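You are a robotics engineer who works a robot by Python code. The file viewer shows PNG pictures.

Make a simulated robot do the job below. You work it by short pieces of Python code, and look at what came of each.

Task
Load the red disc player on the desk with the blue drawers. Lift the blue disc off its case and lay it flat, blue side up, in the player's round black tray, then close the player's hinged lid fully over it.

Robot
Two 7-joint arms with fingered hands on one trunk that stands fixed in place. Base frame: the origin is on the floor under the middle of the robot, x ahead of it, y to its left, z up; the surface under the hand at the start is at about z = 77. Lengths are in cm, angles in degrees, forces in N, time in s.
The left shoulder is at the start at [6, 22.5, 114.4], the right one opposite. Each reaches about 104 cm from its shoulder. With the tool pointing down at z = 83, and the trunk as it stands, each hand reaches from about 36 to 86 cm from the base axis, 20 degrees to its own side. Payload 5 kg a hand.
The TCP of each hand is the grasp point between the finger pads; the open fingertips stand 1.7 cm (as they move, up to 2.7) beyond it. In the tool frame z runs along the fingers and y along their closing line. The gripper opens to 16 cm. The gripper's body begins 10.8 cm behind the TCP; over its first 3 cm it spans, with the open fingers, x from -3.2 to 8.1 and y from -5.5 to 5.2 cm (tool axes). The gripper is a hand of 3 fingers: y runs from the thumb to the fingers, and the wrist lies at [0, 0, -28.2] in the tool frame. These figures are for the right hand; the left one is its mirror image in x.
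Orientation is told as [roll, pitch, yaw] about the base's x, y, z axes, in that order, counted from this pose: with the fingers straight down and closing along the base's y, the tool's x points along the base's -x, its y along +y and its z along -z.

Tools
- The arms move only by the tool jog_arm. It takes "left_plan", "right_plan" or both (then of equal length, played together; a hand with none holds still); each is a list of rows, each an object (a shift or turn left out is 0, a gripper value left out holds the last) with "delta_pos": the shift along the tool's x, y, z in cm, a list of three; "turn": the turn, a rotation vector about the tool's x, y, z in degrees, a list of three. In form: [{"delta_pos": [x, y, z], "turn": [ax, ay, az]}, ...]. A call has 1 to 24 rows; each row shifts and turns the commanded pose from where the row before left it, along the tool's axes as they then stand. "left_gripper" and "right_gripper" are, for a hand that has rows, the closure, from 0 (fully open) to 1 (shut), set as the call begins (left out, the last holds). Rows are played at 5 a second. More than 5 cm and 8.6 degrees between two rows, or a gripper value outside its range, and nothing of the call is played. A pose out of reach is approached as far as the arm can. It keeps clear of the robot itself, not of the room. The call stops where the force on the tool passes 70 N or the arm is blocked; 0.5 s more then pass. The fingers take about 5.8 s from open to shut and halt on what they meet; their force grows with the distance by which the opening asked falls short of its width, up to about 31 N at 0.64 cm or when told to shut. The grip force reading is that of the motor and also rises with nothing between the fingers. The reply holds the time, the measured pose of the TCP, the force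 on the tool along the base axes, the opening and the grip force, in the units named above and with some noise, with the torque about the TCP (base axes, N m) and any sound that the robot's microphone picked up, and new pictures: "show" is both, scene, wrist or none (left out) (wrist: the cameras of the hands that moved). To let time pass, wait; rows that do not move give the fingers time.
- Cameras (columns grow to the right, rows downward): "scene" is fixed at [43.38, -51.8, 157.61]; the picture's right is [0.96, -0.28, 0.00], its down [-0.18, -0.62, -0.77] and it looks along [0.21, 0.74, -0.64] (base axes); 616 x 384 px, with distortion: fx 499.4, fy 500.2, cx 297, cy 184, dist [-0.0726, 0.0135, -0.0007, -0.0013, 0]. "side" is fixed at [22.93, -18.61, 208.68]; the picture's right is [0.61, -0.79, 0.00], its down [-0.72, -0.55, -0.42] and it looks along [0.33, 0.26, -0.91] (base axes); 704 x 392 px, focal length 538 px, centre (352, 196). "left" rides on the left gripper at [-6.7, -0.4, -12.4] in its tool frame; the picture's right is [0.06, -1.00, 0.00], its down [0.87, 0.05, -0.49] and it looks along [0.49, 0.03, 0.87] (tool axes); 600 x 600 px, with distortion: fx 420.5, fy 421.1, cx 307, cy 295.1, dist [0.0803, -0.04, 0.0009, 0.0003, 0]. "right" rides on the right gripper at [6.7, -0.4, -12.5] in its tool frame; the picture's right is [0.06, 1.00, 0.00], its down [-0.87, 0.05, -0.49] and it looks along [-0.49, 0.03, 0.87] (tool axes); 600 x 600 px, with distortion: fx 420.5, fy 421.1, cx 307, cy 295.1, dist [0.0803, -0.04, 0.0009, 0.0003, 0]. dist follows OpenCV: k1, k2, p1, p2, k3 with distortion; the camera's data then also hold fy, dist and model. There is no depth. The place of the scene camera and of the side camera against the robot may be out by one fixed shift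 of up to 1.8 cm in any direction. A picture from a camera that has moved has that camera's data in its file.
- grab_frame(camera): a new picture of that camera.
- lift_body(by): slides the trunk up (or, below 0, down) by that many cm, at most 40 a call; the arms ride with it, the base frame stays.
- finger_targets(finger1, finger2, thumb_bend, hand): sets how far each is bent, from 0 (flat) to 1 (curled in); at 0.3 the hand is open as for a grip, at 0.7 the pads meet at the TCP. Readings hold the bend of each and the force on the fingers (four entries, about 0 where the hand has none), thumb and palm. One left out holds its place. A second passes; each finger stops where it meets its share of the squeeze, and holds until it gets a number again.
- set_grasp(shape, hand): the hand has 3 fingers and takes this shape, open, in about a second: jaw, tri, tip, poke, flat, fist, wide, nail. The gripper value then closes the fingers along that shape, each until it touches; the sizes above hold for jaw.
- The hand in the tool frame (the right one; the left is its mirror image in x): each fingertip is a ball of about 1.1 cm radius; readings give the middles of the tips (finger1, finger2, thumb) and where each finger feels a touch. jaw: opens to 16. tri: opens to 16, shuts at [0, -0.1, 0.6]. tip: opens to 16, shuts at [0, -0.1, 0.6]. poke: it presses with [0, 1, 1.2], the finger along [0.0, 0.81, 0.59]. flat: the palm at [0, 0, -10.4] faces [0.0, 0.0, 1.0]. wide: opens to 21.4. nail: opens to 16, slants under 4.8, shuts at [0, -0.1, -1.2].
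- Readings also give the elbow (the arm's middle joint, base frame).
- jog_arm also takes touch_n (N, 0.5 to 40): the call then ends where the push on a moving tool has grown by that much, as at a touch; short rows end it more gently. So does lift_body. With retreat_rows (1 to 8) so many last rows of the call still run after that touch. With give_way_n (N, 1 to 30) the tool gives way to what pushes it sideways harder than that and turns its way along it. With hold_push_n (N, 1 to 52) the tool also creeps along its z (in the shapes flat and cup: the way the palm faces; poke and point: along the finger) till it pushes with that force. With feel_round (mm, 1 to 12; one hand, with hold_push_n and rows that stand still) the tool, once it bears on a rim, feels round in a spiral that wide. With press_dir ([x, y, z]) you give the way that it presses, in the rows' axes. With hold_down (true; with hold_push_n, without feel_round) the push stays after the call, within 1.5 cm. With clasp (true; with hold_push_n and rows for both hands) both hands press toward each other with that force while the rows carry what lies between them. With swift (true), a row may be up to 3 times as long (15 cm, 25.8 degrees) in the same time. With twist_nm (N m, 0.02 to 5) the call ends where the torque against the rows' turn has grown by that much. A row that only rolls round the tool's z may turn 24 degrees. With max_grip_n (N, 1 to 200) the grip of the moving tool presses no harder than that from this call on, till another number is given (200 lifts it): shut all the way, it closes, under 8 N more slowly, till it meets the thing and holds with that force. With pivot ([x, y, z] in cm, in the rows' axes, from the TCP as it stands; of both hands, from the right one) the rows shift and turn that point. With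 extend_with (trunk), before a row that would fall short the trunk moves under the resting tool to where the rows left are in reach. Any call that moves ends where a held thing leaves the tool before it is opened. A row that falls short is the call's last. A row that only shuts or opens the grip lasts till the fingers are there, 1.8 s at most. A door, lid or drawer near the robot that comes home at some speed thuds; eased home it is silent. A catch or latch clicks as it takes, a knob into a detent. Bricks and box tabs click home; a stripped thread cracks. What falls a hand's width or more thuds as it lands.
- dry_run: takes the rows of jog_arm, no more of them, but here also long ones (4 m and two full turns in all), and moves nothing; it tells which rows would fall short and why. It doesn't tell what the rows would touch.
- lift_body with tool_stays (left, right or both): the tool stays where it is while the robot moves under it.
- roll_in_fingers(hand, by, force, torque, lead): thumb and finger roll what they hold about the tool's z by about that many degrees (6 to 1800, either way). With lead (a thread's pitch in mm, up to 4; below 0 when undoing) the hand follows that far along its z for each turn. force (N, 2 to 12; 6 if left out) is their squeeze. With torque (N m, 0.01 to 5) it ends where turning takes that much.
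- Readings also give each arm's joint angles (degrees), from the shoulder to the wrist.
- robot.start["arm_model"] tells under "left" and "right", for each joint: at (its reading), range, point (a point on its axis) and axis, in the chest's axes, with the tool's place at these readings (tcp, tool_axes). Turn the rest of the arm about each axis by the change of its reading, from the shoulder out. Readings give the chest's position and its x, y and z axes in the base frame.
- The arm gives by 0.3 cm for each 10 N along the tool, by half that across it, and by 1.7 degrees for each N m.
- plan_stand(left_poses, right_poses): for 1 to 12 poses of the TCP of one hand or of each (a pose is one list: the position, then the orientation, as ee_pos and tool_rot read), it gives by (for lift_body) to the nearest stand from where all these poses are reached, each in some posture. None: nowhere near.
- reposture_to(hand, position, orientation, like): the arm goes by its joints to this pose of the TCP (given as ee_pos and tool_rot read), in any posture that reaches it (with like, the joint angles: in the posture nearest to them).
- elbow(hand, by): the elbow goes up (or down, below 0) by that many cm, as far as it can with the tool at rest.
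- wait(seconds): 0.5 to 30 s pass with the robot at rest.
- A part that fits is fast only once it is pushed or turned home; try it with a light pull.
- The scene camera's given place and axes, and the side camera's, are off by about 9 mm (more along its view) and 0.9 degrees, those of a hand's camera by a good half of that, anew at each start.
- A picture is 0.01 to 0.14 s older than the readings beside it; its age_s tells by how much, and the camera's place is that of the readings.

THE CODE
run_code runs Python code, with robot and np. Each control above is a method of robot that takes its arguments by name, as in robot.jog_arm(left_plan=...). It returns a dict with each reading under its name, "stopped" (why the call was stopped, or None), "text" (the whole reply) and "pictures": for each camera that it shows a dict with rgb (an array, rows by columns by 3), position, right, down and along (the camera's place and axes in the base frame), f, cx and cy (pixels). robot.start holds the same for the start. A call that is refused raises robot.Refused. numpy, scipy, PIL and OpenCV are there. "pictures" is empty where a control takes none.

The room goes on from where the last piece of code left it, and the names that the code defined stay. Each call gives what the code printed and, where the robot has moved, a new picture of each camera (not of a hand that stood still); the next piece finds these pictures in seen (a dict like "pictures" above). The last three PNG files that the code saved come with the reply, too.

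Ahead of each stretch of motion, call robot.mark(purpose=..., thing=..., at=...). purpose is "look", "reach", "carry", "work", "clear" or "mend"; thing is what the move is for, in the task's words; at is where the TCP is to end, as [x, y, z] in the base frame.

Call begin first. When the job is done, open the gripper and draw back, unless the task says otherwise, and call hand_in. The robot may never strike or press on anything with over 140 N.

Request:
begin()

```text
The code runs in /workdir/runs/start0.
time: 0.0
left_ee_pos: [46.41, 26.08, 121.56]
left_tool_rot: [0.0, 0.1, 0.0]
left_force: [-0.4, -0.6, -0.3]
left_torque: [0.01, -0.01, 0.03]
left_finger_gap: 15.98
left_grip_force: 0.1
left_shape: jaw
left_bend: [0.3, 0.3, 0.3]
left_finger forces: [0.0, 0.1, 0.0, 0.1, 0.0, 0.0]
left_fingertips: [[-1.43, 8.99, 0.57], [1.5, 9.14, 0.55], [0.02, -9.16, 0.47]]
left_joint angles: [-8.2, 3.4, 4.3, 101.9, -49.1, 95.8, 78.0]
left_elbow: [12.16, 35.17, 152.59]
right_ee_pos: [52.94, -19.93, 117.9]
right_tool_rot: [0.0, 0.0, 0.1]
right_force: [0.1, -0.4, -0.2]
right_torque: [0.02, 0.0, 0.01]
right_finger_gap: 15.97
right_grip_force: 0.0
right_shape: jaw
right_bend: [0.3, 0.3, 0.3]
right_finger forces: [0.1, 0.1, 0.0, 0.0, 0.0, 0.0]
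right_fingertips: [[1.51, 9.04, 0.62], [-1.55, 8.98, 0.7], [-0.03, -9.13, 0.52]]
right_joint angles: [-20.9, 15.2, -6.6, 95.4, -44.8, 89.9, -96.5]
right_elbow: [19.32, -30.94, 151.37]
trunk travel left (down, up): [-53.2, 5.8]
chest position: [-0.05, 0.06, 114.4]
chest axes: [[1.0, 0.0004, -0.0001], [-0.0004, 1.0, 0.0], [0.0001, 0.0, 1.0]]
at 0 s; pictures: scene, right, left, side
```

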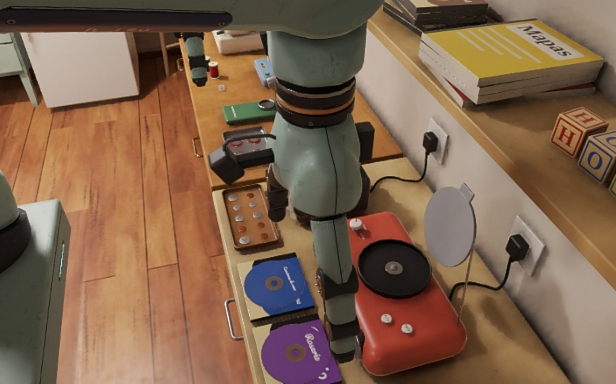

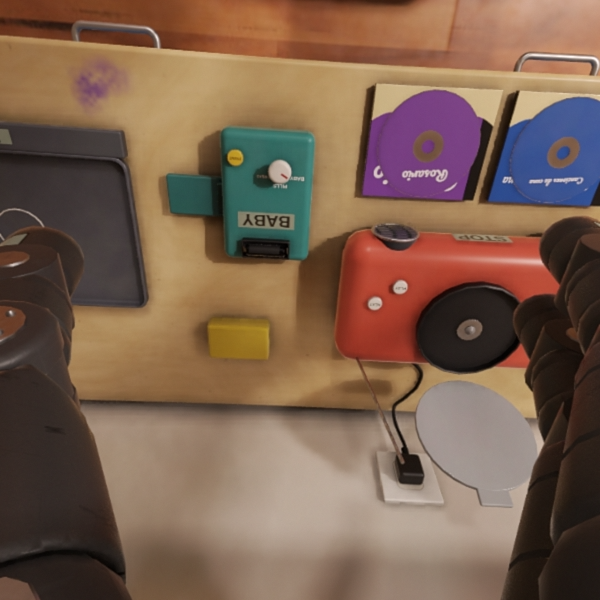

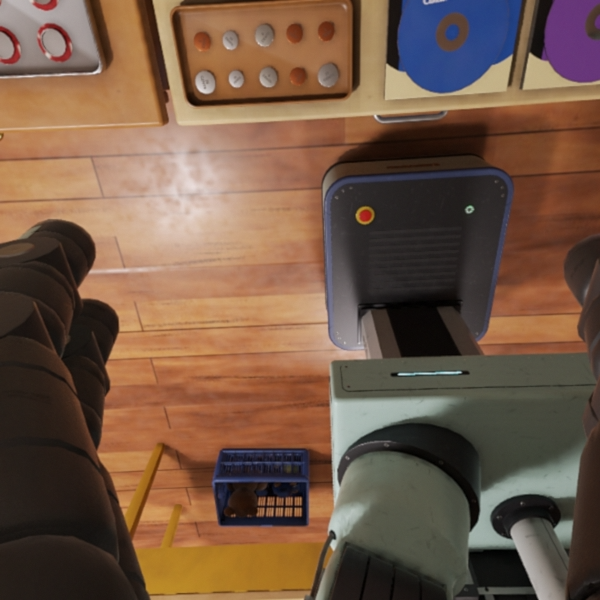

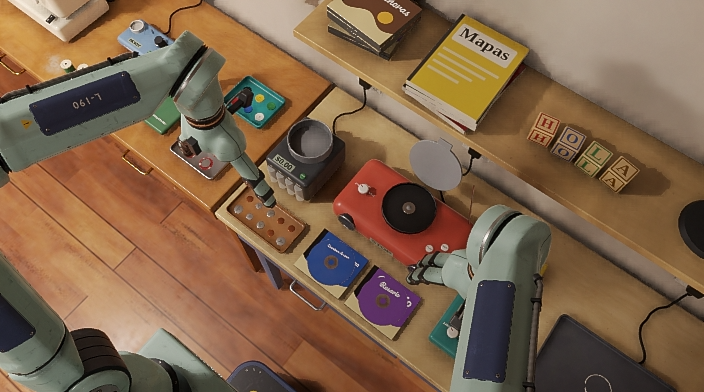

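```python
from PIL import Image
import cv2, json
S=robot.start
print(S.keys())
P=S['pictures']
for k,p in P.items():
    print(k,{a:(b if a!='rgb' else b.shape) for a,b in p.items()})
print(S['arm_model'])
def crop(p,box,s,name):
    im=Image.fromarray(np.asarray(p['rgb']).astype(np.uint8)).crop(box)
    im=im.resize((im.width*s,im.height*s),Image.LANCZOS); im.save(name)
crop(P['scene'],(200,150,550,384),4,'a.png')
crop(P['side'],(270,110,520,350),5,'b.png')
crop(P['right'],(320,60,600,520),3,'c.png')
```

```text
dict_keys(['stopped', 'text', 'time', 'left_ee_pos', 'left_tool_rot', 'left_force', 'left_torque', 'left_finger_gap', 'left_grip_force', 'left_shape', 'left_bend', 'left_finger forces', 'left_fingertips', 'left_joint angles', 'left_elbow', 'right_ee_pos', 'right_tool_rot', 'right_force', 'right_torque', 'right_finger_gap', 'right_grip_force', 'right_shape', 'right_bend', 'right_finger forces', 'right_fingertips', 'right_joint angles', 'right_elbow', 'trunk travel left (down, up)', 'chest position', 'chest axes', 'pictures', 'arm_model'])
scene {'position': array([ 43.38, -51.8 , 157.61]), 'right': array([ 0.9602, -0.2791,  0.    ]), 'down': array([-0.1791, -0.6163, -0.7669]), 'along': array([ 0.2141,  0.7364, -0.6418]), 'f': 499.4, 'cx': 297.0, 'cy': 184.0, 'fy': 500.2, 'dist': array([-0.0726,  0.0135, -0.0007, -0.0013,  0.    ]), 'model': 'radial', 'age_s': 0.075, 'rgb': (384, 616, 3)}
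right {'position': array([ 46.28, -20.56, 130.56]), 'right': array([-6.29e-02,  9.98e-01, -1.00e-04]), 'down': array([0.8688, 0.0547, 0.4921]), 'along': array([ 0.4912,  0.0308, -0.8705]), 'f': 420.5, 'cx': 307.0, 'cy': 295.1, 'fy': 421.1, 'dist': array([ 0.0803, -0.04  ,  0.0009,  0.0003,  0.    ]), 'model': 'radial', 'age_s': 0.072, 'rgb': (600, 600, 3)}
left {'position': array([ 53.07,  25.51, 134.06]), 'right': array([-6.24e-02, -9.98e-01,  9.00e-04]), 'down': array([-0.8688,  0.0547,  0.492 ]), 'along': array([-0.4912,  0.0299, -0.8706]), 'f': 420.5, 'cx': 307.0, 'cy': 295.1, 'fy': 421.1, 'dist': array([ 0.0803, -0.04  ,  0.0009,  0.0003,  0.    ]), 'model': 'radial', 'age_s': 0.1, 'rgb': (600, 600, 3)}
side {'position': array([ 22.93, -18.61, 208.68]), 'right': array([ 0.609 , -0.7932,  0.    ]), 'down': array([-0.7199, -0.5527, -0.4199]), 'along': array([ 0.333 ,  0.2557, -0.9076]), 'f': 538.5, 'cx': 352.0, 'cy': 196.0, 'age_s': 0.077, 'rgb': (392, 704, 3)}
{'left': {'at': [-8.16, 3.38, 4.34, 101.87, -49.08, 95.75, 78.04], 'range': [[-129.0, 129.0], [-84.0, 118.0], [-147.0, 147.0], [2.0, 147.0], [-164.0, 164.0], [-164.0, 164.0], [-172.0, 172.0]], 'point': [[5.99, 16.62, -16.03], [5.99, 22.48, 0.01], [6.7, 26.51, 11.34], [12.13, 35.04, 37.86], [23.78, 32.89, 39.48], [46.41, 25.99, 35.28], [46.41, 25.99, 28.28]], 'axis': [[-0.0001, 0.3429, 0.9394], [0.1419, 0.9299, -0.3394], [-0.0583, -0.3344, -0.9406], [0.2163, 0.9156, -0.3389], [-0.9418, 0.2872, 0.175], [-0.1799, 0.8471, 0.5001], [0.0, 0.0001, 1.0]], 'slides': [False, False, False, False, False, False, False], 'tcp': [46.41, 25.99, 7.11], 'tool_axes': [[-1.0, -0.0005, 0.0], [-0.0005, 1.0, 0.0], [0.0, -0.0001, -1.0]]}, 'right': {'at': [-20.93, 15.23, -6.58, 95.39, -44.79, 89.85, -96.47], 'range': [[-129.0, 129.0],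 [-84.0, 118.0], [-147.0, 147.0], [2.0, 147.0], [-164.0, 164.0], [-164.0, 164.0], [-172.0, 172.0]], 'point': [[5.99, -16.63, -16.03], [5.99, -22.49, 0.01], [8.95, -25.41, 11.32], [19.49, -31.03, 37.07], [31.06, -28.1, 37.79], [52.9, -20.12, 31.74], [52.9, -20.12, 24.74]], 'axis': [[0.0001, 0.3429, -0.9394], [-0.3572, 0.8774, 0.3203], [0.2454, -0.2427, 0.9386], [-0.2516, 0.919, 0.3034], [0.909, 0.332, -0.2519], [0.0973, 0.8605, -0.5002], [0.0002, 0.0, -1.0]], 'slides': [False, False, False, False, False, False, False], 'tcp': [52.91, -20.12, 3.57], 'tool_axes': [[-1.0, -0.0004, -0.0002], [-0.0004, 1.0, 0.0], [0.0002, 0.0, -1.0]]}}
at 0 s; pictures: a.png, b.png, c.png
```

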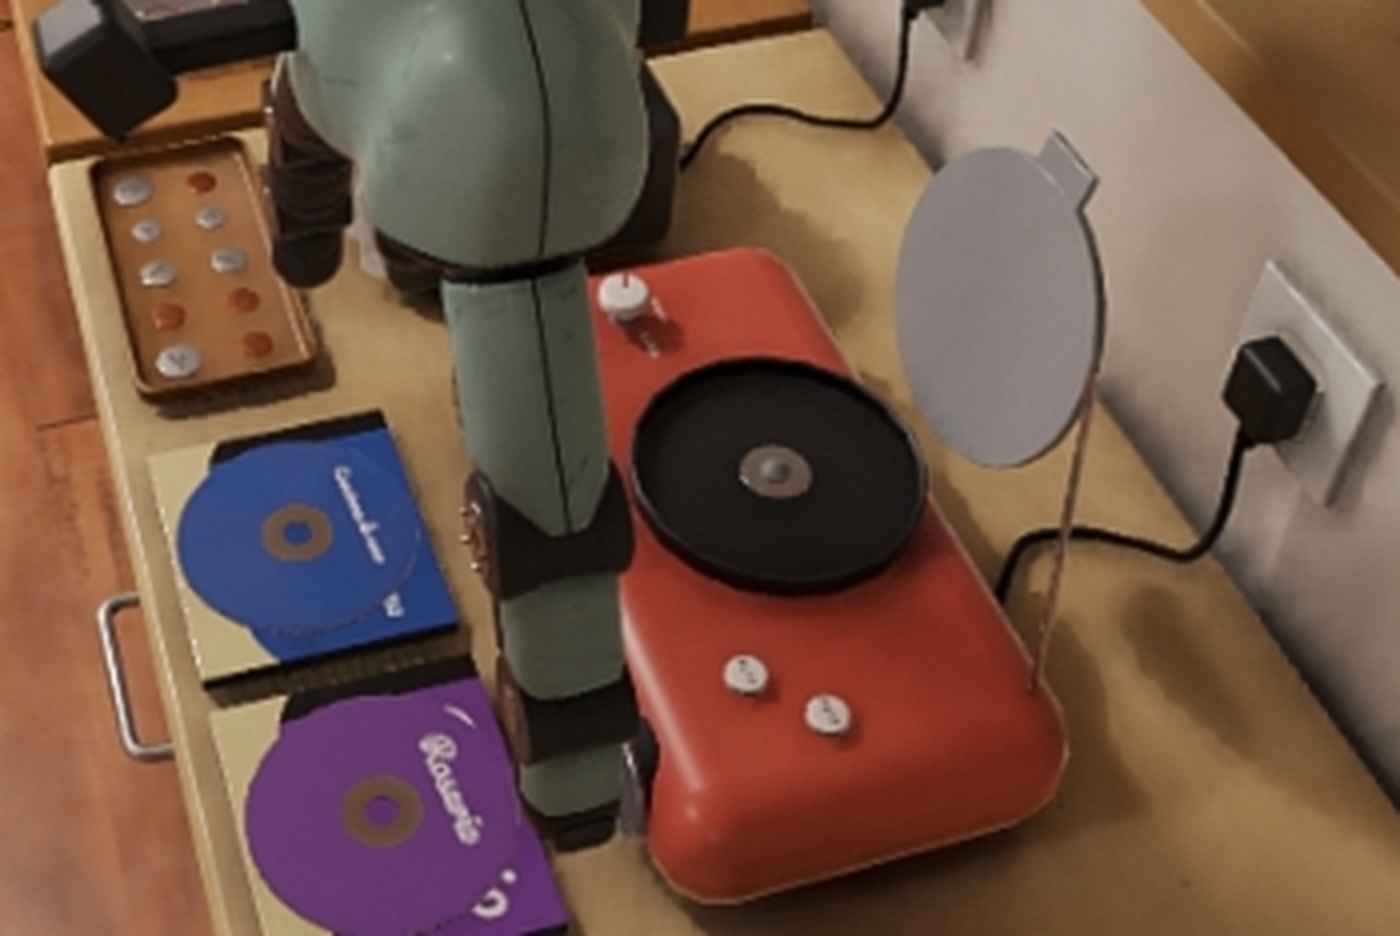

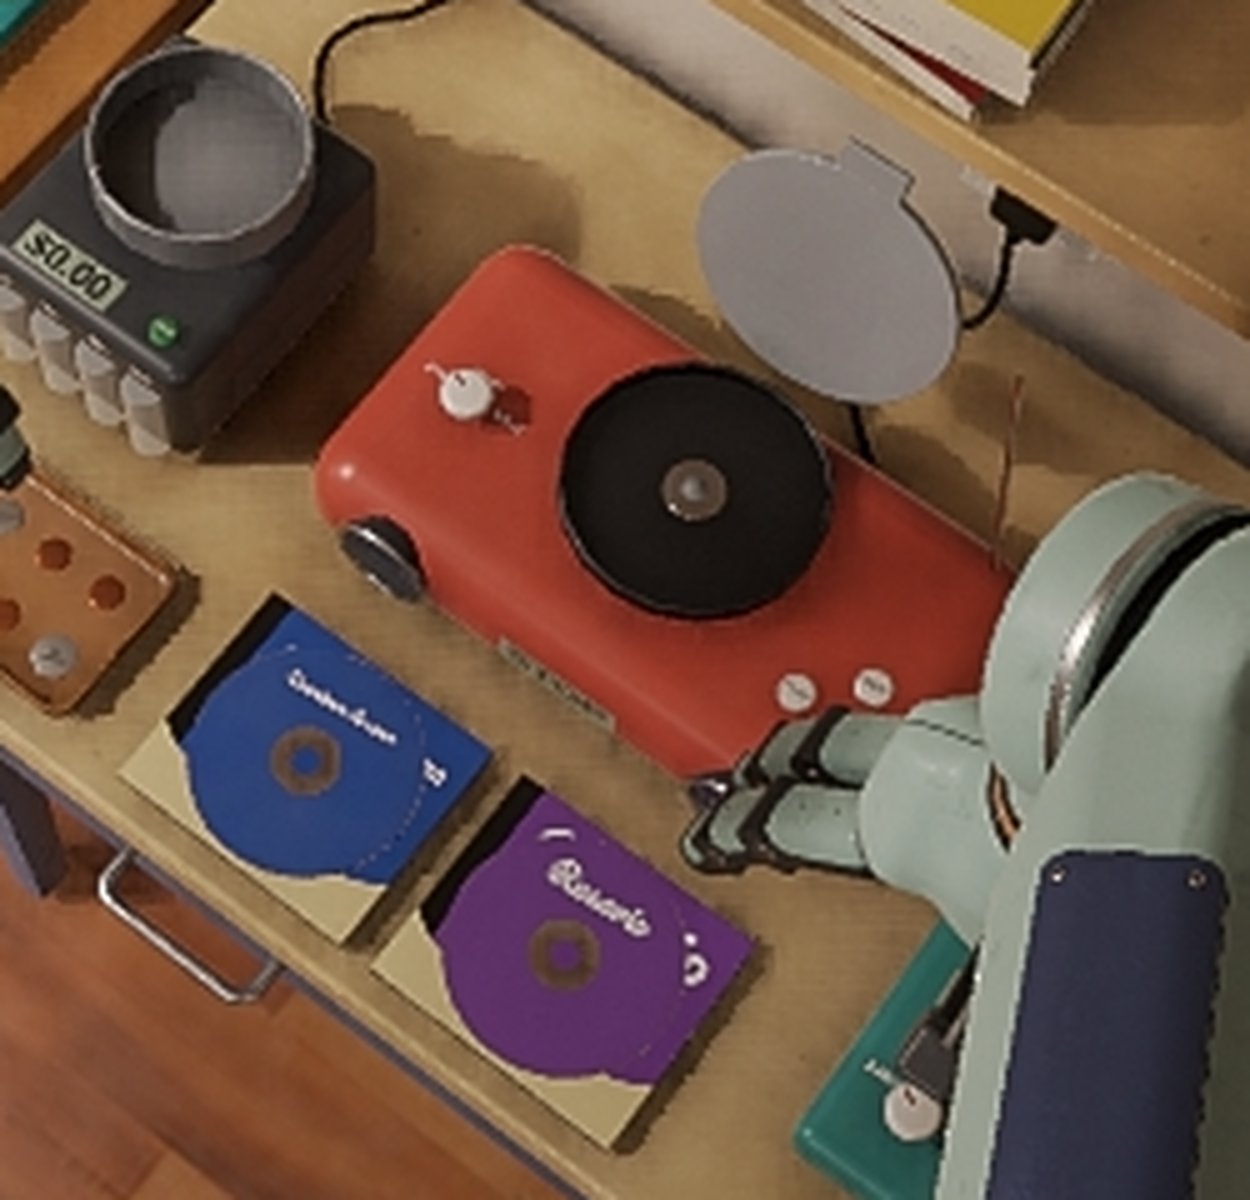

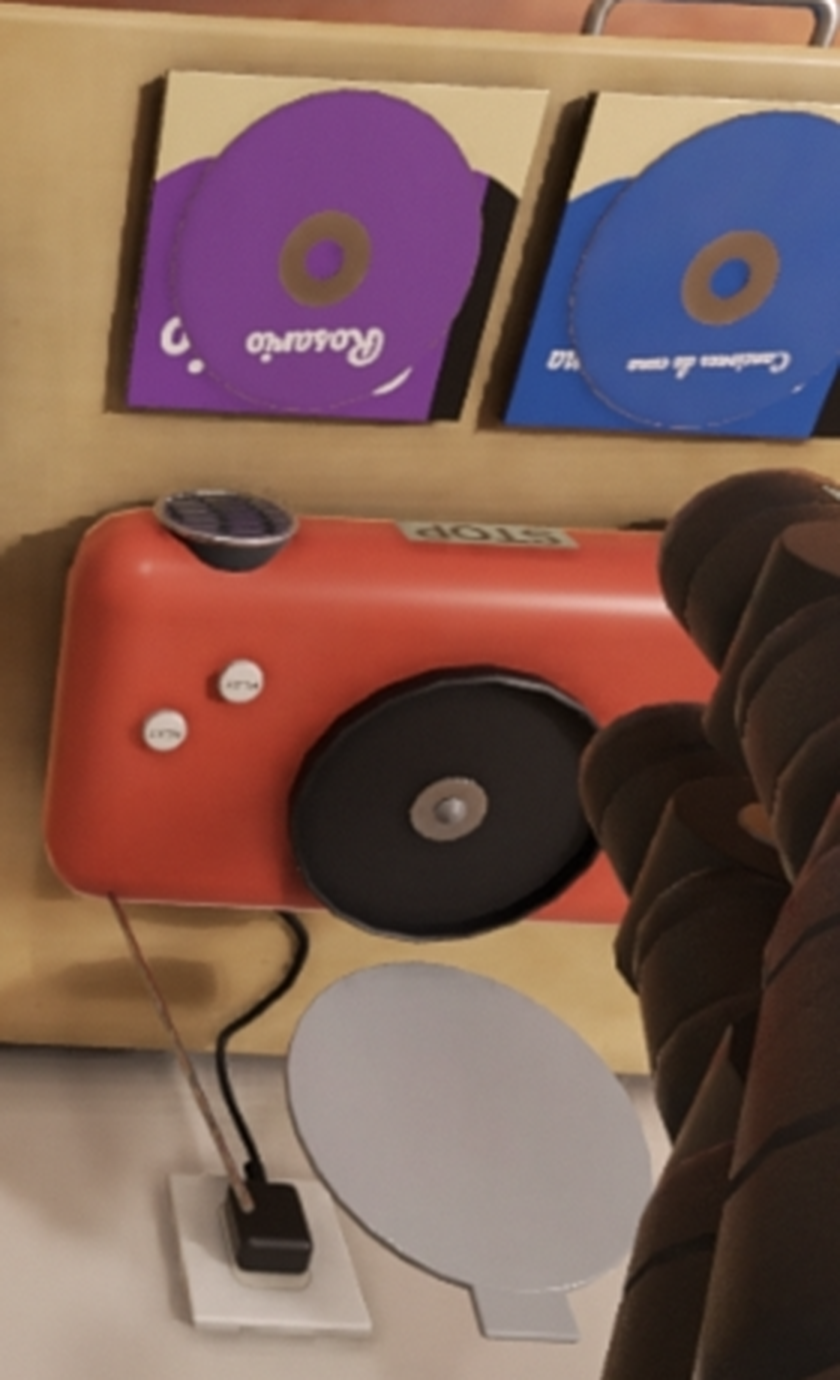

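```python
from scipy.spatial.transform import Rotation as Rot
from scipy.optimize import least_squares
np.set_printoptions(precision=2,suppress=True,linewidth=150)
def Kof(p): return np.array([[p['f'],0,p['cx']],[0,p.get('fy',p['f']),p['cy']],[0,0,1.]])
def Dof(p): return np.array(p.get('dist',np.zeros(5)),float)
def Rof(p): return np.array([p['right'],p['down'],p['along']],float)
def ray(p,uv):
    n=cv2.undistortPoints(np.array([[uv]],float),Kof(p),Dof(p))[0,0]
    d=Rof(p).T@np.array([n[0],n[1],1]); return np.array(p['position'],float),d/np.linalg.norm(d)
def proj(p,X):
    X=np.atleast_2d(np.array(X,float)); Xc=(X-p['position'])@Rof(p).T
    return cv2.projectPoints(Xc,np.zeros(3),np.zeros(3),Kof(p),Dof(p))[0][:,0,:]
def onz(p,uv,z):
    o,d=ray(p,uv); return o+d*(z-o[2])/d[2]
def tri(obs):
    A=np.zeros((3,3));b=np.zeros(3);R=[]
    for p,uv in obs:
        o,d=ray(p,uv);M=np.eye(3)-np.outer(d,d);A+=M;b+=M@o;R.append((o,M))
    X=np.linalg.solve(A,b); return X,np.array([np.linalg.norm(M@(X-o)) for o,M in R])
sc=lambda x,y:(200+(x+.5)/4-.5,150+(y+.5)/4-.5)
sd=lambda x,y:(270+(x+.5)/5-.5,110+(y+.5)/5-.5)
rt=lambda x,y:(320+(x+.5)/3-.5,60+(y+.5)/3-.5)
pts={
'blue':dict(scene=sc(297,533),side=sd(305,762),right=rt(730,277),left=(452,32)),
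'purple':dict(scene=sc(381,811),side=sd(565,955),right=rt(325,258)),
'spindle':dict(scene=sc(775,471),side=sd(694,490),right=rt(449,809)),
'play':dict(scene=sc(745,674),side=sd(796,692),right=rt(241,681)),
'next':dict(scene=sc(828,713),side=sd(873,687),right=rt(165,731)),
'tabL':dict(scene=sc(1056,130),side=sd(852,140),right=rt(577,1340)),
'tabR':dict(scene=sc(1095,180),side=sd(912,180),right=rt(485,1337)),
'case_farR':dict(scene=sc(457,622),side=sd(494,752),right=rt(505,424)),
'case_nearR':dict(scene=sc(203,682),side=sd(342,944),right=rt(597,92),left=(507,91)),
'case_nearL':dict(scene=sc(149,456),side=sd(119,774),left=(385,99)),
'case_farL':dict(scene=sc(381,410),side=sd(275,591)),
'pcase_nearL':dict(scene=sc(211,714),side=sd(371,968),right=rt(549,90),left=(522,89)),
'pcase_farL':dict(scene=sc(470,656),side=sd(524,773),right=rt(461,420)),
'ant_base':dict(scene=sc(1035,688),side=sd(998,567),right=rt(114,896)),
'ant_top':dict(side=sd(1019,378),right=rt(248,1208)),
'knob':dict(scene=sc(623,294),side=sd(465,392)),
}
for k,o in pts.items():
    X,e=tri([(P[c],uv) for c,uv in o.items()]); print(k,X,e)
    if 'scene' in o and 'side' in o: print('    ss',tri([(P[c],o[c]) for c in ('scene','side')]))
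    if 'left' in o and 'right' in o: print('    lr',tri([(P[c],o[c]) for c in ('left','right')]))
```

```text
blue [54.45 10.1  79.09] [2.16 1.95 0.54 0.77]
    ss (array([55.29, 12.02, 76.12]), array([1.84, 1.84]))
    lr (array([54.2 ,  9.56, 79.07]), array([0.38, 0.38]))
purple [55.14 -4.77 76.17] [1.74 1.66 0.41]
    ss (array([55.18, -4.5 , 76.05]), array([1.69, 1.69]))
spindle [76.8   3.19 83.68] [1.92 1.75 0.29]
    ss (array([76.74,  3.17, 84.04]), array([1.83, 1.83]))
play [70.88 -7.02 83.72] [1.78 1.69 0.27]
    ss (array([70.92, -6.89, 83.77]), array([1.73, 1.73]))
next [73.38 -9.93 83.92] [1.81 1.74 0.23]
    ss (array([73.43, -9.81, 83.92]), array([1.77, 1.77]))
tabL [ 88.58   4.58 100.91] [1.99 1.58 0.43]
    ss (array([ 88.18,   4.14, 101.85]), array([1.76, 1.76]))
tabR [ 88.42   1.12 101.03] [1.94 1.6  0.36]
    ss (array([ 88.07,   0.75, 101.84]), array([1.76, 1.76]))
case_farR [61.6   4.44 75.9 ] [1.8  1.72 0.32]
    ss (array([61.58,  4.55, 76.06]), array([1.75, 1.75]))
case_nearR [48.28  3.04 78.93] [2.02 1.86 0.56 0.79]
    ss (array([48.93,  4.82, 75.61]), array([1.7, 1.7]))
    lr (array([48.09,  2.57, 79.03]), array([0.5, 0.5]))
case_nearL [48.31 17.21 79.39] [2.22 1.94 0.69]
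    ss (array([48.99, 19.31, 75.98]), array([1.85, 1.85]))
case_farL [61.77 19.11 76.  ] [1.85 1.85]
    ss (array([61.77, 19.11, 76.  ]), array([1.85, 1.85]))
pcase_nearL [48.29  1.3  78.81] [2.   1.87 0.53 0.73]
    ss (array([48.88,  2.93, 75.62]), array([1.73, 1.73]))
    lr (array([48.13,  0.88, 78.94]), array([0.47, 0.47]))
pcase_farL [61.67  2.6  75.57] [1.8  1.67 0.29]
    ss (array([61.7 ,  2.71, 75.69]), array([1.73, 1.73]))
ant_base [ 82.47 -11.31  83.92] [1.9  1.68 0.23]
    ss (array([ 82.32, -11.48,  84.45]), array([1.79, 1.79]))
ant_top [ 80.81  -8.51 101.7 ] [0.41 0.41]
knob [73.69 15.49 85.04] [1.84 1.84]
    ss (array([73.69, 15.49, 85.04]), array([1.84, 1.84]))
at 0 s; pictures: none, as the robot has not moved
```

```python
def avg(cam,n=6):
    L=[]
    for i in range(n):
        r=robot.grab_frame(camera=cam); p=r['pictures'][cam]; L.append(p['rgb'].astype(float))
    q=dict(p); q['rgb']=np.mean(L,0); return q
A0={c:avg(c) for c in ('scene','side','left','right')}
def crop(p,box,s,name=None,g=1.0):
    a=np.clip(np.asarray(p['rgb']).astype(float)/255,0,1)**g*255
    im=Image.fromarray(a.astype(np.uint8)).crop(box)
    im=im.resize((im.width*s,im.height*s),Image.BICUBIC)
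    if name: im.save(name)
    return im
for c in A0: print(c,A0[c]['position'],A0[c]['along'])
crop(A0['scene'],(225,240,385,384),8,'a.png',0.6)
crop(A0['left'],(340,0,600,140),5,'b.png',0.8)
crop(A0['left'],(0,190,200,460),5,'c.png',0.45)
```

```text
scene [ 43.38 -51.8  157.61] [ 0.21  0.74 -0.64]
side [ 22.93 -18.61 208.68] [ 0.33  0.26 -0.91]
left [ 53.07  25.51 134.06] [-0.49  0.03 -0.87]
right [ 46.28 -20.56 130.56] [ 0.49  0.03 -0.87]
at 0 s; pictures: a.png, b.png, c.png
```

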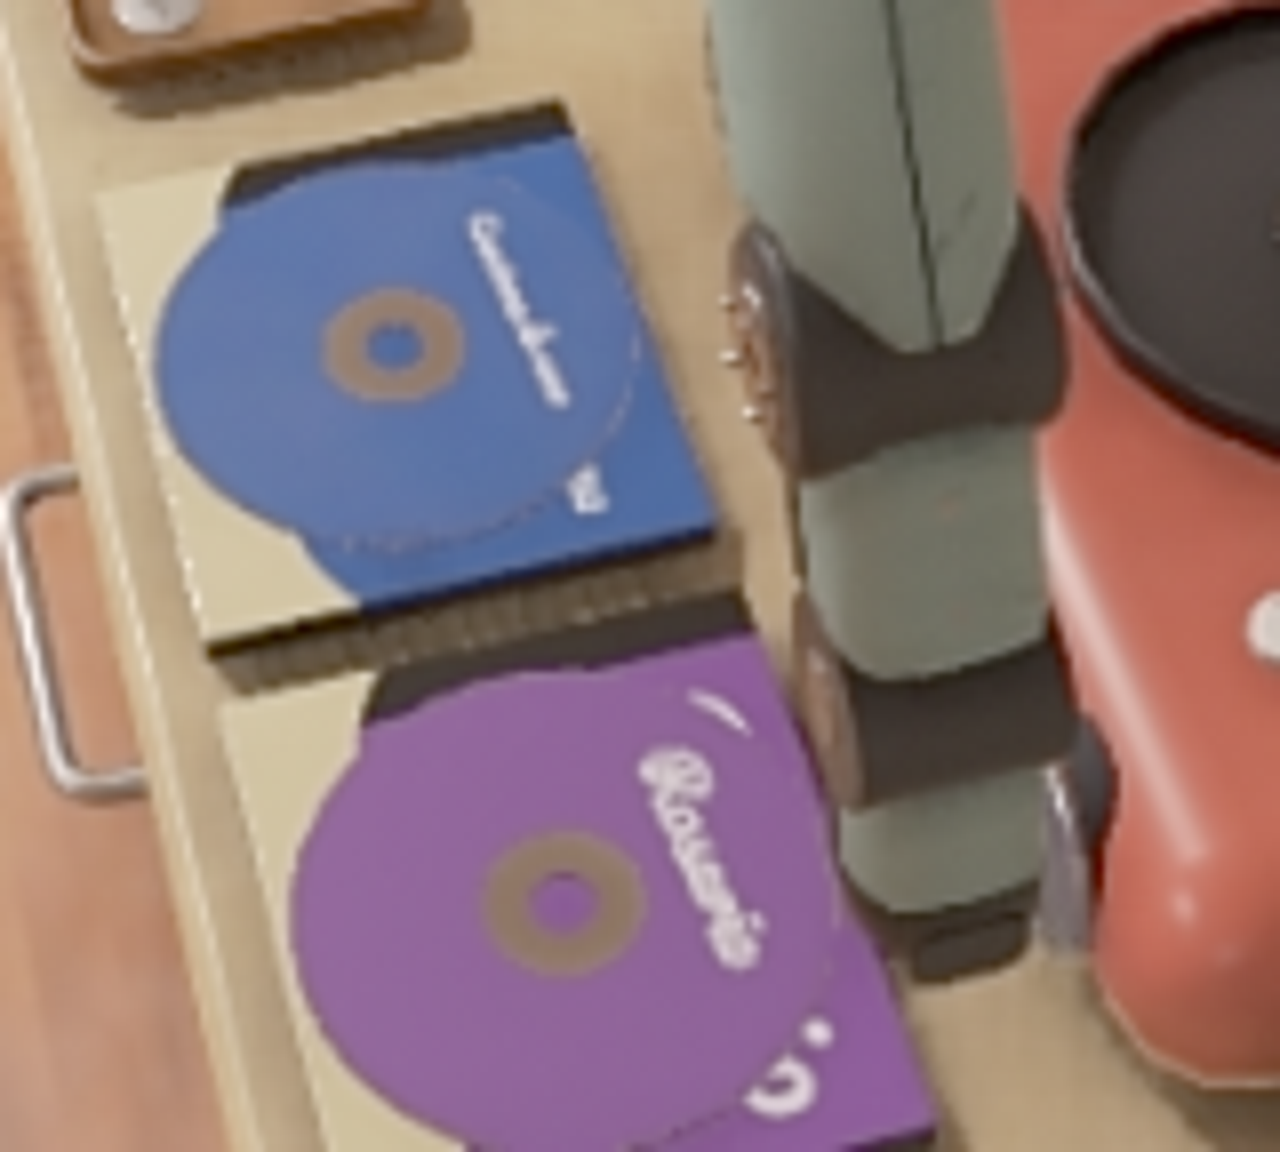

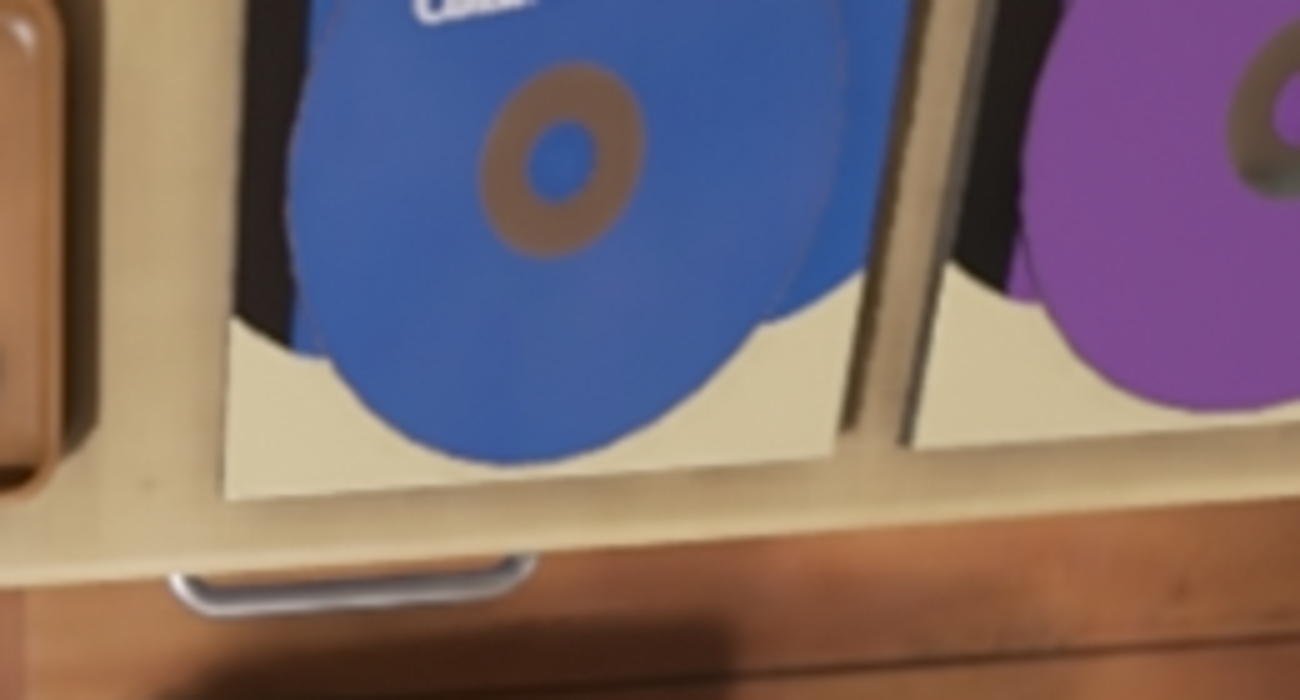

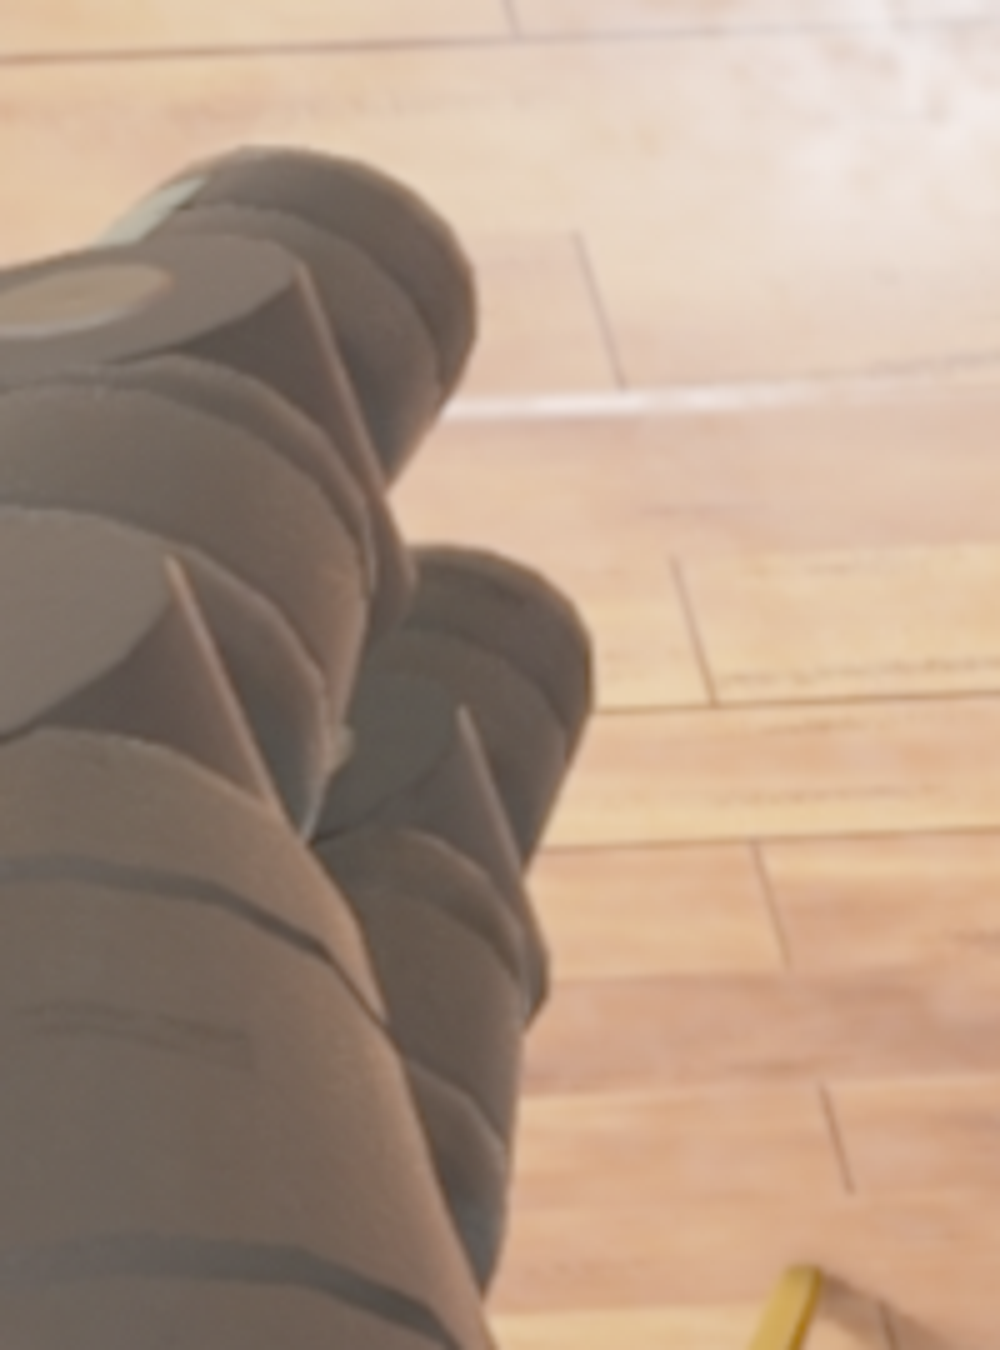

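```python
lf=lambda x,y:(340+(x+.5)/5-.5,0+(y+.5)/5-.5)
s8=lambda x,y:(225+(x+.5)/8-.5,240+(y+.5)/8-.5)
pts['blue'].update(left=lf(562,161),scene=s8(394,346))
pts['purple'].update(scene=s8(563,903))
pts['case_nearR'].update(left=lf(831,455),scene=s8(207,645))
pts['case_nearL'].update(left=lf(225,499),scene=s8(97,193))
pts['pcase_nearL'].update(left=lf(913,449),scene=s8(220,708))
pts['case_farR'].update(scene=s8(712,525))
pts['case_farL'].update(scene=s8(562,99))
pts['pcase_farL'].update(scene=s8(741,591))
pts['coin1']=dict(scene=sc(178,360),side=sd(52,656),left=(329,75))
pts['coin2']=dict(scene=sc(256,345),side=sd(108,592),left=(327,30.5))
pts['coin3']=dict(scene=sc(243,300),side=sd(54,553),left=(294.5,33))
pts['coin4']=dict(scene=sc(131,190),left=(205,82))
pts['coin5']=dict(scene=sc(201,182),left=(202,41))
names=list(pts); cams=['scene','side','left','right']
def adj(p,d):
    q=dict(p); R=Rot.from_rotvec(np.radians(d[3:])).as_matrix()
    q['position']=np.array(p['position'])+d[:3]
    for k in('right','down','along'): q[k]=R@np.array(p[k])
    return q
X0=np.array([tri([(P[c],uv) for c,uv in pts[k].items()])[0] for k in names])
sig={'scene':[1.1]*3+[.55]*3,'side':[1.1]*3+[.55]*3,'left':[.3]*3+[.3]*3,'right':[.3]*3+[.3]*3}
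def res(v):
    C={c:adj(A0[c],v[6*i:6*i+6]) for i,c in enumerate(cams)}
    X=dict(zip(names,v[24:].reshape(-1,3))); r=[]
    for k in names:
        for c,uv in pts[k].items(): r+=list((proj(C[c],X[k])[0]-uv)/0.4)
    for i,c in enumerate(cams): r+=list(v[6*i:6*i+6]/sig[c])
    zs=[X[k][2] for k in names if 'case' in k]+[X['blue'][2]-.12,X['purple'][2]-.12]
    r+=list((np.array(zs)-np.mean(zs))/0.05)
    return np.array(r)
sol=least_squares(res,np.r_[np.zeros(24),X0.ravel()],loss='soft_l1')
print(sol.cost); print(sol.x[:24].reshape(4,6))
XB=dict(zip(names,sol.x[24:].reshape(-1,3)))
for k in names: print(k,XB[k])
C0={c:adj(A0[c],sol.x[6*i:6*i+6]) for i,c in enumerate(cams)}
n=np.linalg.norm
print(n(XB['case_farR']-XB['case_nearR']),n(XB['case_nearL']-XB['case_nearR']),n(XB['case_farL']-XB['case_farR']))
crop(A0['right'],(400,265,550,520),5,'a.png',0.5)
crop(A0['scene'],(345,175,490,310),9,'b.png',0.5)
crop(A0['side'],(370,130,480,240),11,'c.png',0.5)
```

```text
20.30337579160721
[[-0.59  0.14 -2.17  0.17  0.4   0.77]
 [ 1.13  0.21 -2.41 -0.49 -0.39  0.  ]
 [ 0.25  0.19 -0.02  0.22 -0.22  0.63]
 [-0.3  -0.23  0.2  -0.06  0.2  -0.39]]
blue [54.48  9.8  78.14]
purple [54.43 -6.04 78.14]
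spindle [75.4   1.79 85.07]
play [69.74 -8.05 85.03]
next [ 72.23 -10.83  85.11]
tabL [ 87.05   3.45 101.35]
tabR [ 86.92   0.09 101.5 ]
case_farR [60.6   2.77 78.02]
case_nearR [48.31  2.73 77.99]
case_nearL [48.29 16.83 78.01]
case_farL [60.61 16.73 78.02]
pcase_nearL [48.3   0.93 78.03]
pcase_farL [60.58  0.92 78.01]
ant_base [ 81.2  -11.99  84.78]
ant_top [ 81.81  -8.99 100.84]
knob [72.31 13.7  86.08]
coin1 [51.15 23.42 77.67]
coin2 [55.47 23.54 77.52]
coin3 [55.45 27.18 77.45]
coin4 [51.12 38.11 77.37]
coin5 [55.18 37.71 77.36]
12.293725160363477 14.099904258214545 13.950565339211199
at 0 s; pictures: a.png, b.png, c.png
```

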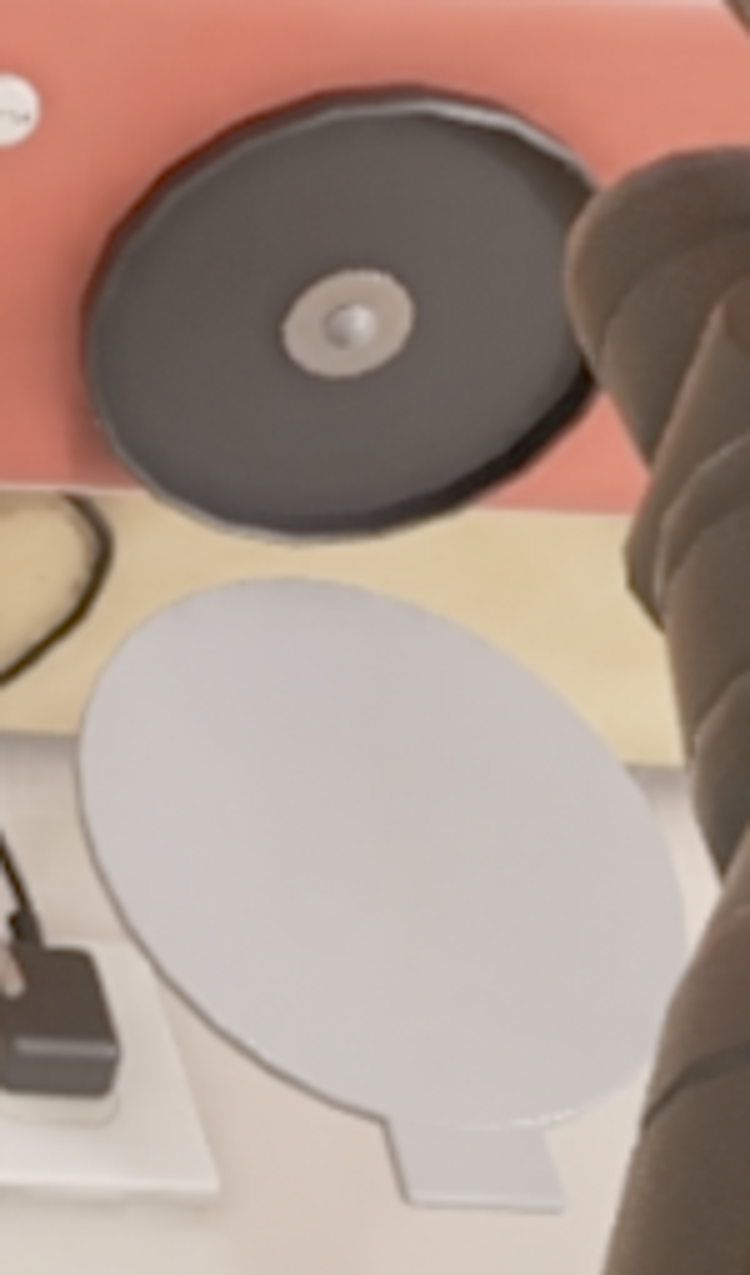

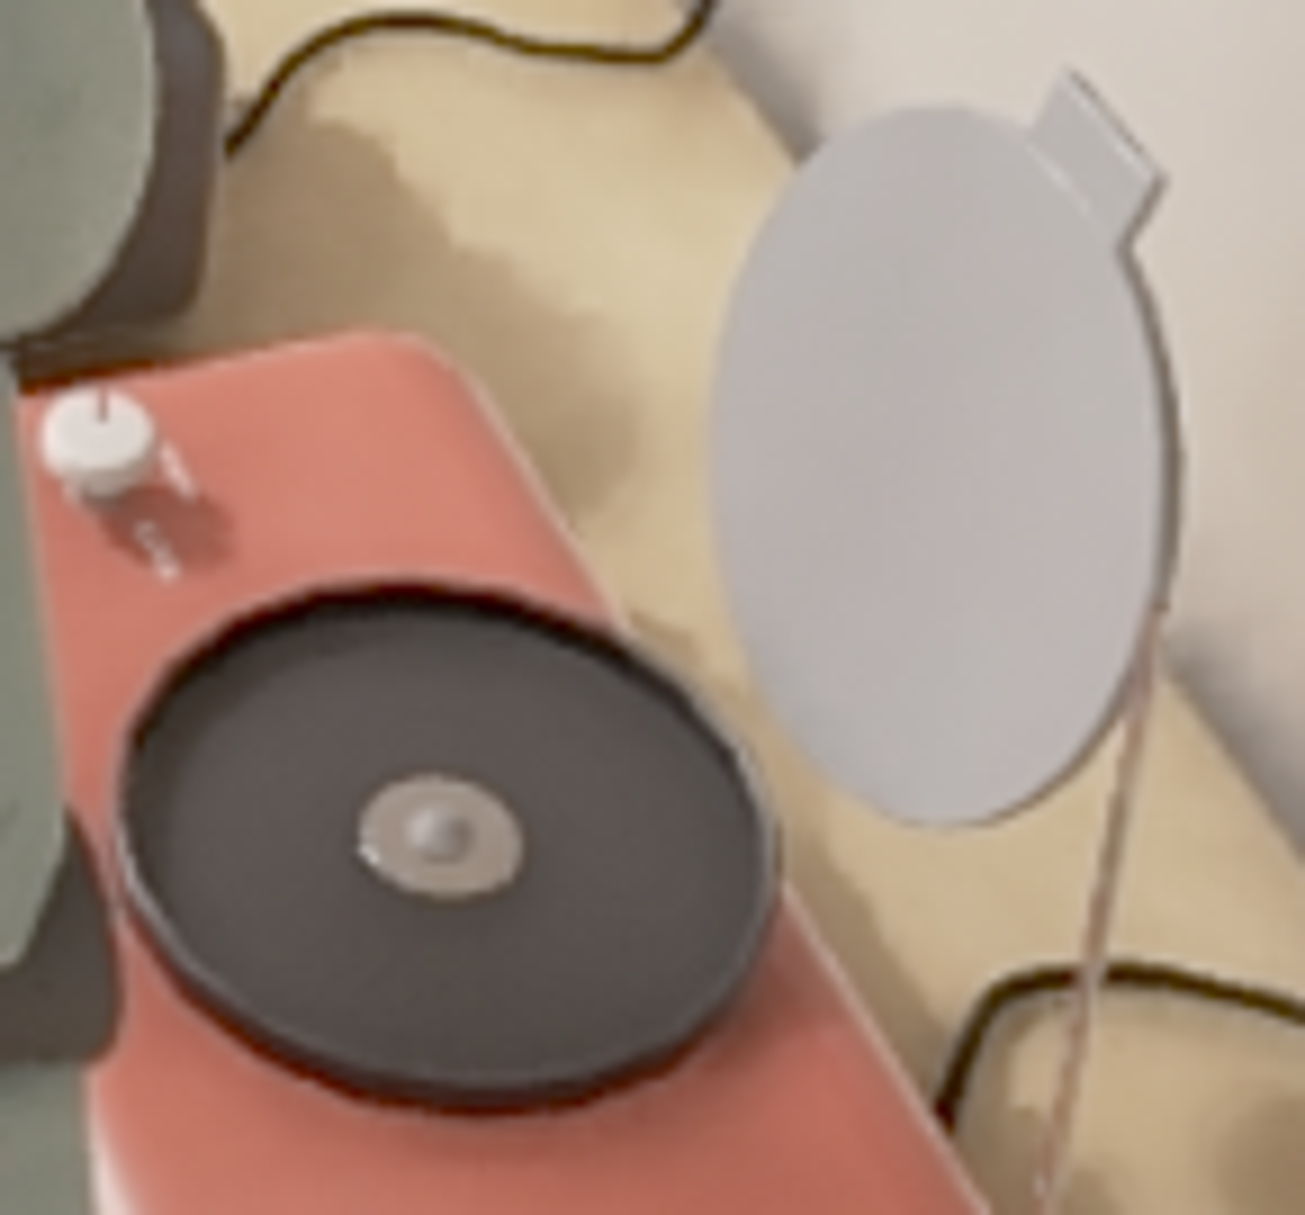

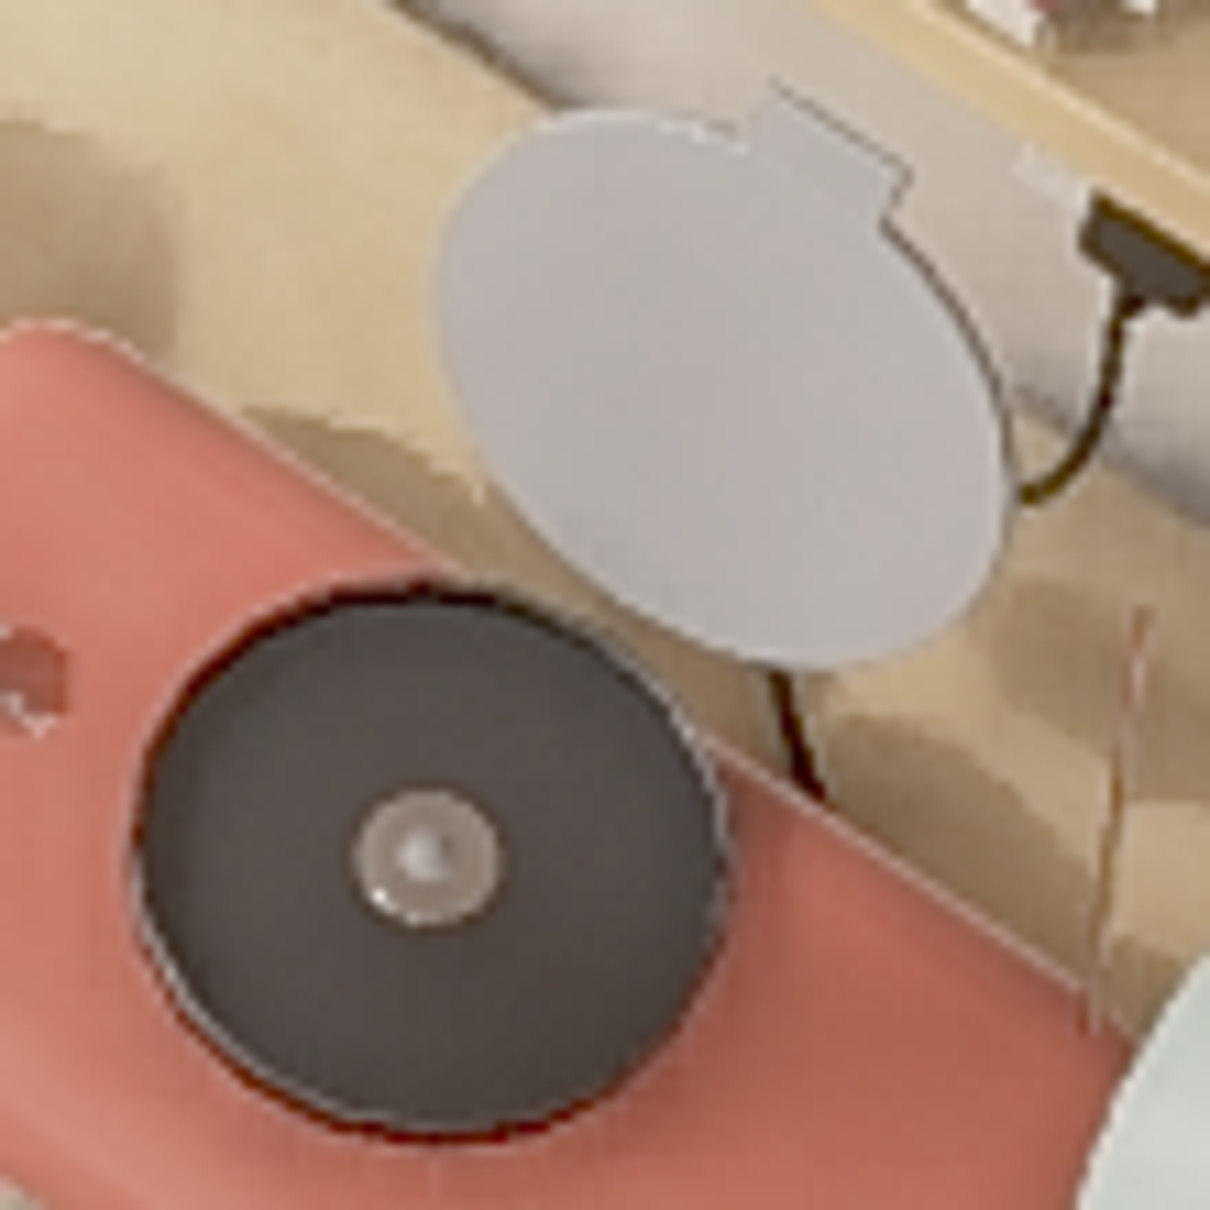

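```python
def mk(x0,y0,s): return lambda x,y:(x0+(x+.5)/s-.5,y0+(y+.5)/s-.5)
ra=mk(400,265,5); sb=mk(345,175,9); sdc=mk(370,130,11)
rim={'right':[ra(*q) for q in [(400,104),(500,122),(575,168),(300,542),(200,522),(120,455),(93,350),(130,250),(210,165),(300,122),(420,523),(520,468),(585,395)]],
'scene':[sb(*q) for q in [(400,580),(560,605),(700,690),(775,850),(700,1020),(500,1087),(330,1062),(180,968),(122,850),(150,700),(260,612)]],
'side':[sdc(*q) for q in [(420,582),(600,640),(700,750),(728,860),(680,1015),(560,1115),(430,1137),(280,1100),(165,975),(135,850),(185,700),(300,608)]]}
def f(v):
    r=[]
    for c in rim:
        for uv in rim[c]:
            X=onz(C0[c],uv,v[2]); r.append(n(X[:2]-v[:2])-v[3])
    return r
s=least_squares(f,[75.4,1.8,86,6.8]); print('rim',s.x,np.std(s.fun))
lid={'right':[ra(*q) for q in [(290,577),(450,610),(600,730),(683,910),(580,1112),(460,1127),(300,1075),(160,950),(82,770),(130,635)]],
'scene':[sb(*q) for q in [(930,103),(800,170),(725,330),(710,480),(745,660),(830,790),(940,826),(1060,765),(1140,630),(1163,470),(1130,290)]],
'side':[sdc(*q) for q in [(620,108),(500,150),(435,290),(480,460),(600,590),(800,668),(950,620),(1005,490),(960,335),(885,232)]]}
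def f2(v):
    a=np.radians(v[3]); nn=np.array([np.cos(a),0,-np.sin(a)]); nn=Rot.from_euler('z',v[5],degrees=True).apply(nn); r=[]
    for c in lid:
        for uv in lid[c]:
            o,d=ray(C0[c],uv); X=o+d*((v[:3]-o)@nn)/(d@nn); r.append(n(X-v[:3])-v[4])
    return r
s2=least_squares(f2,[85,1.8,93,15,6.8,0]); print('lid',s2.x,np.std(s2.fun))
print('tab',tri([(C0['right'],ra(563,1208)),(C0['scene'],sb(1063,72)),(C0['side'],sdc(775,90))]),tri([(C0['right'],ra(409,1200)),(C0['scene'],sb(1157,180)),(C0['side'],sdc(906,175))]))
# platform
for c,uv in (('right',ra(348,323)),('scene',sb(441,836)),('side',sdc(427,857))): pass
print('plat',tri([(C0['right'],ra(348,323)),(C0['scene'],sb(441,836)),(C0['side'],sdc(427,857))]))
print('plat r',onz(C0['side'],sdc(353,857),84.9),onz(C0['side'],sdc(502,857),84.9))
# desk edge
print('desk edge',onz(C0['left'],lf(700,540),77),onz(C0['left'],lf(100,582),77),onz(C0['right'],(300,58),77))
print('wall',onz(C0['right'],(250,405),77))
# shelf edge: intersection of planes
def line2(p1,a,b,p2,c,d):
    o,da=ray(p1,a);_,db=ray(p1,b);nn=np.cross(da,db)
    out=[]
    for uv in(c,d):
        o2,d2=ray(p2,uv);out.append(o2+d2*((o-o2)@nn)/(d2@nn))
    return out
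crop(A0['scene'],(340,0,616,330),4,'a.png',0.8)
crop(A0['side'],(280,0,704,300),3,'b.png',0.8)
for uv in [lf(510,465),lf(287,190),lf(845,60)]: 
    X=onz(C0['left'],uv,78.14);print(X,n(X[:2]-XB['blue'][:2]))
```

```text
rim [75.35  1.71 85.64  6.67] 0.11704606040948483
lid [84.76  1.98 92.95 16.17  7.09 -1.11] 0.06710134233278738
tab (array([ 86.89,   3.38, 101.44]), array([0.02, 0.07, 0.08])) (array([ 86.94,   0.14, 101.41]), array([0.01, 0.01, 0.02]))
plat (array([75.48,  1.88, 84.91]), array([0.06, 0.03, 0.03]))
plat r [74.45  3.22 84.9 ] [76.5   0.58 84.9 ]
desk edge [46.54  5.14 77.  ] [46.51 19.69 77.  ] [ 46.36 -21.59  77.  ]
wall [ 98.01 -27.65  77.  ]
[48.58 10.22 78.14] 5.921071616536417
[54.34 15.79 78.14] 5.99715961662712
[55.93  3.99 78.14] 5.989951281060306
at 0 s; pictures: a.png, b.png
```

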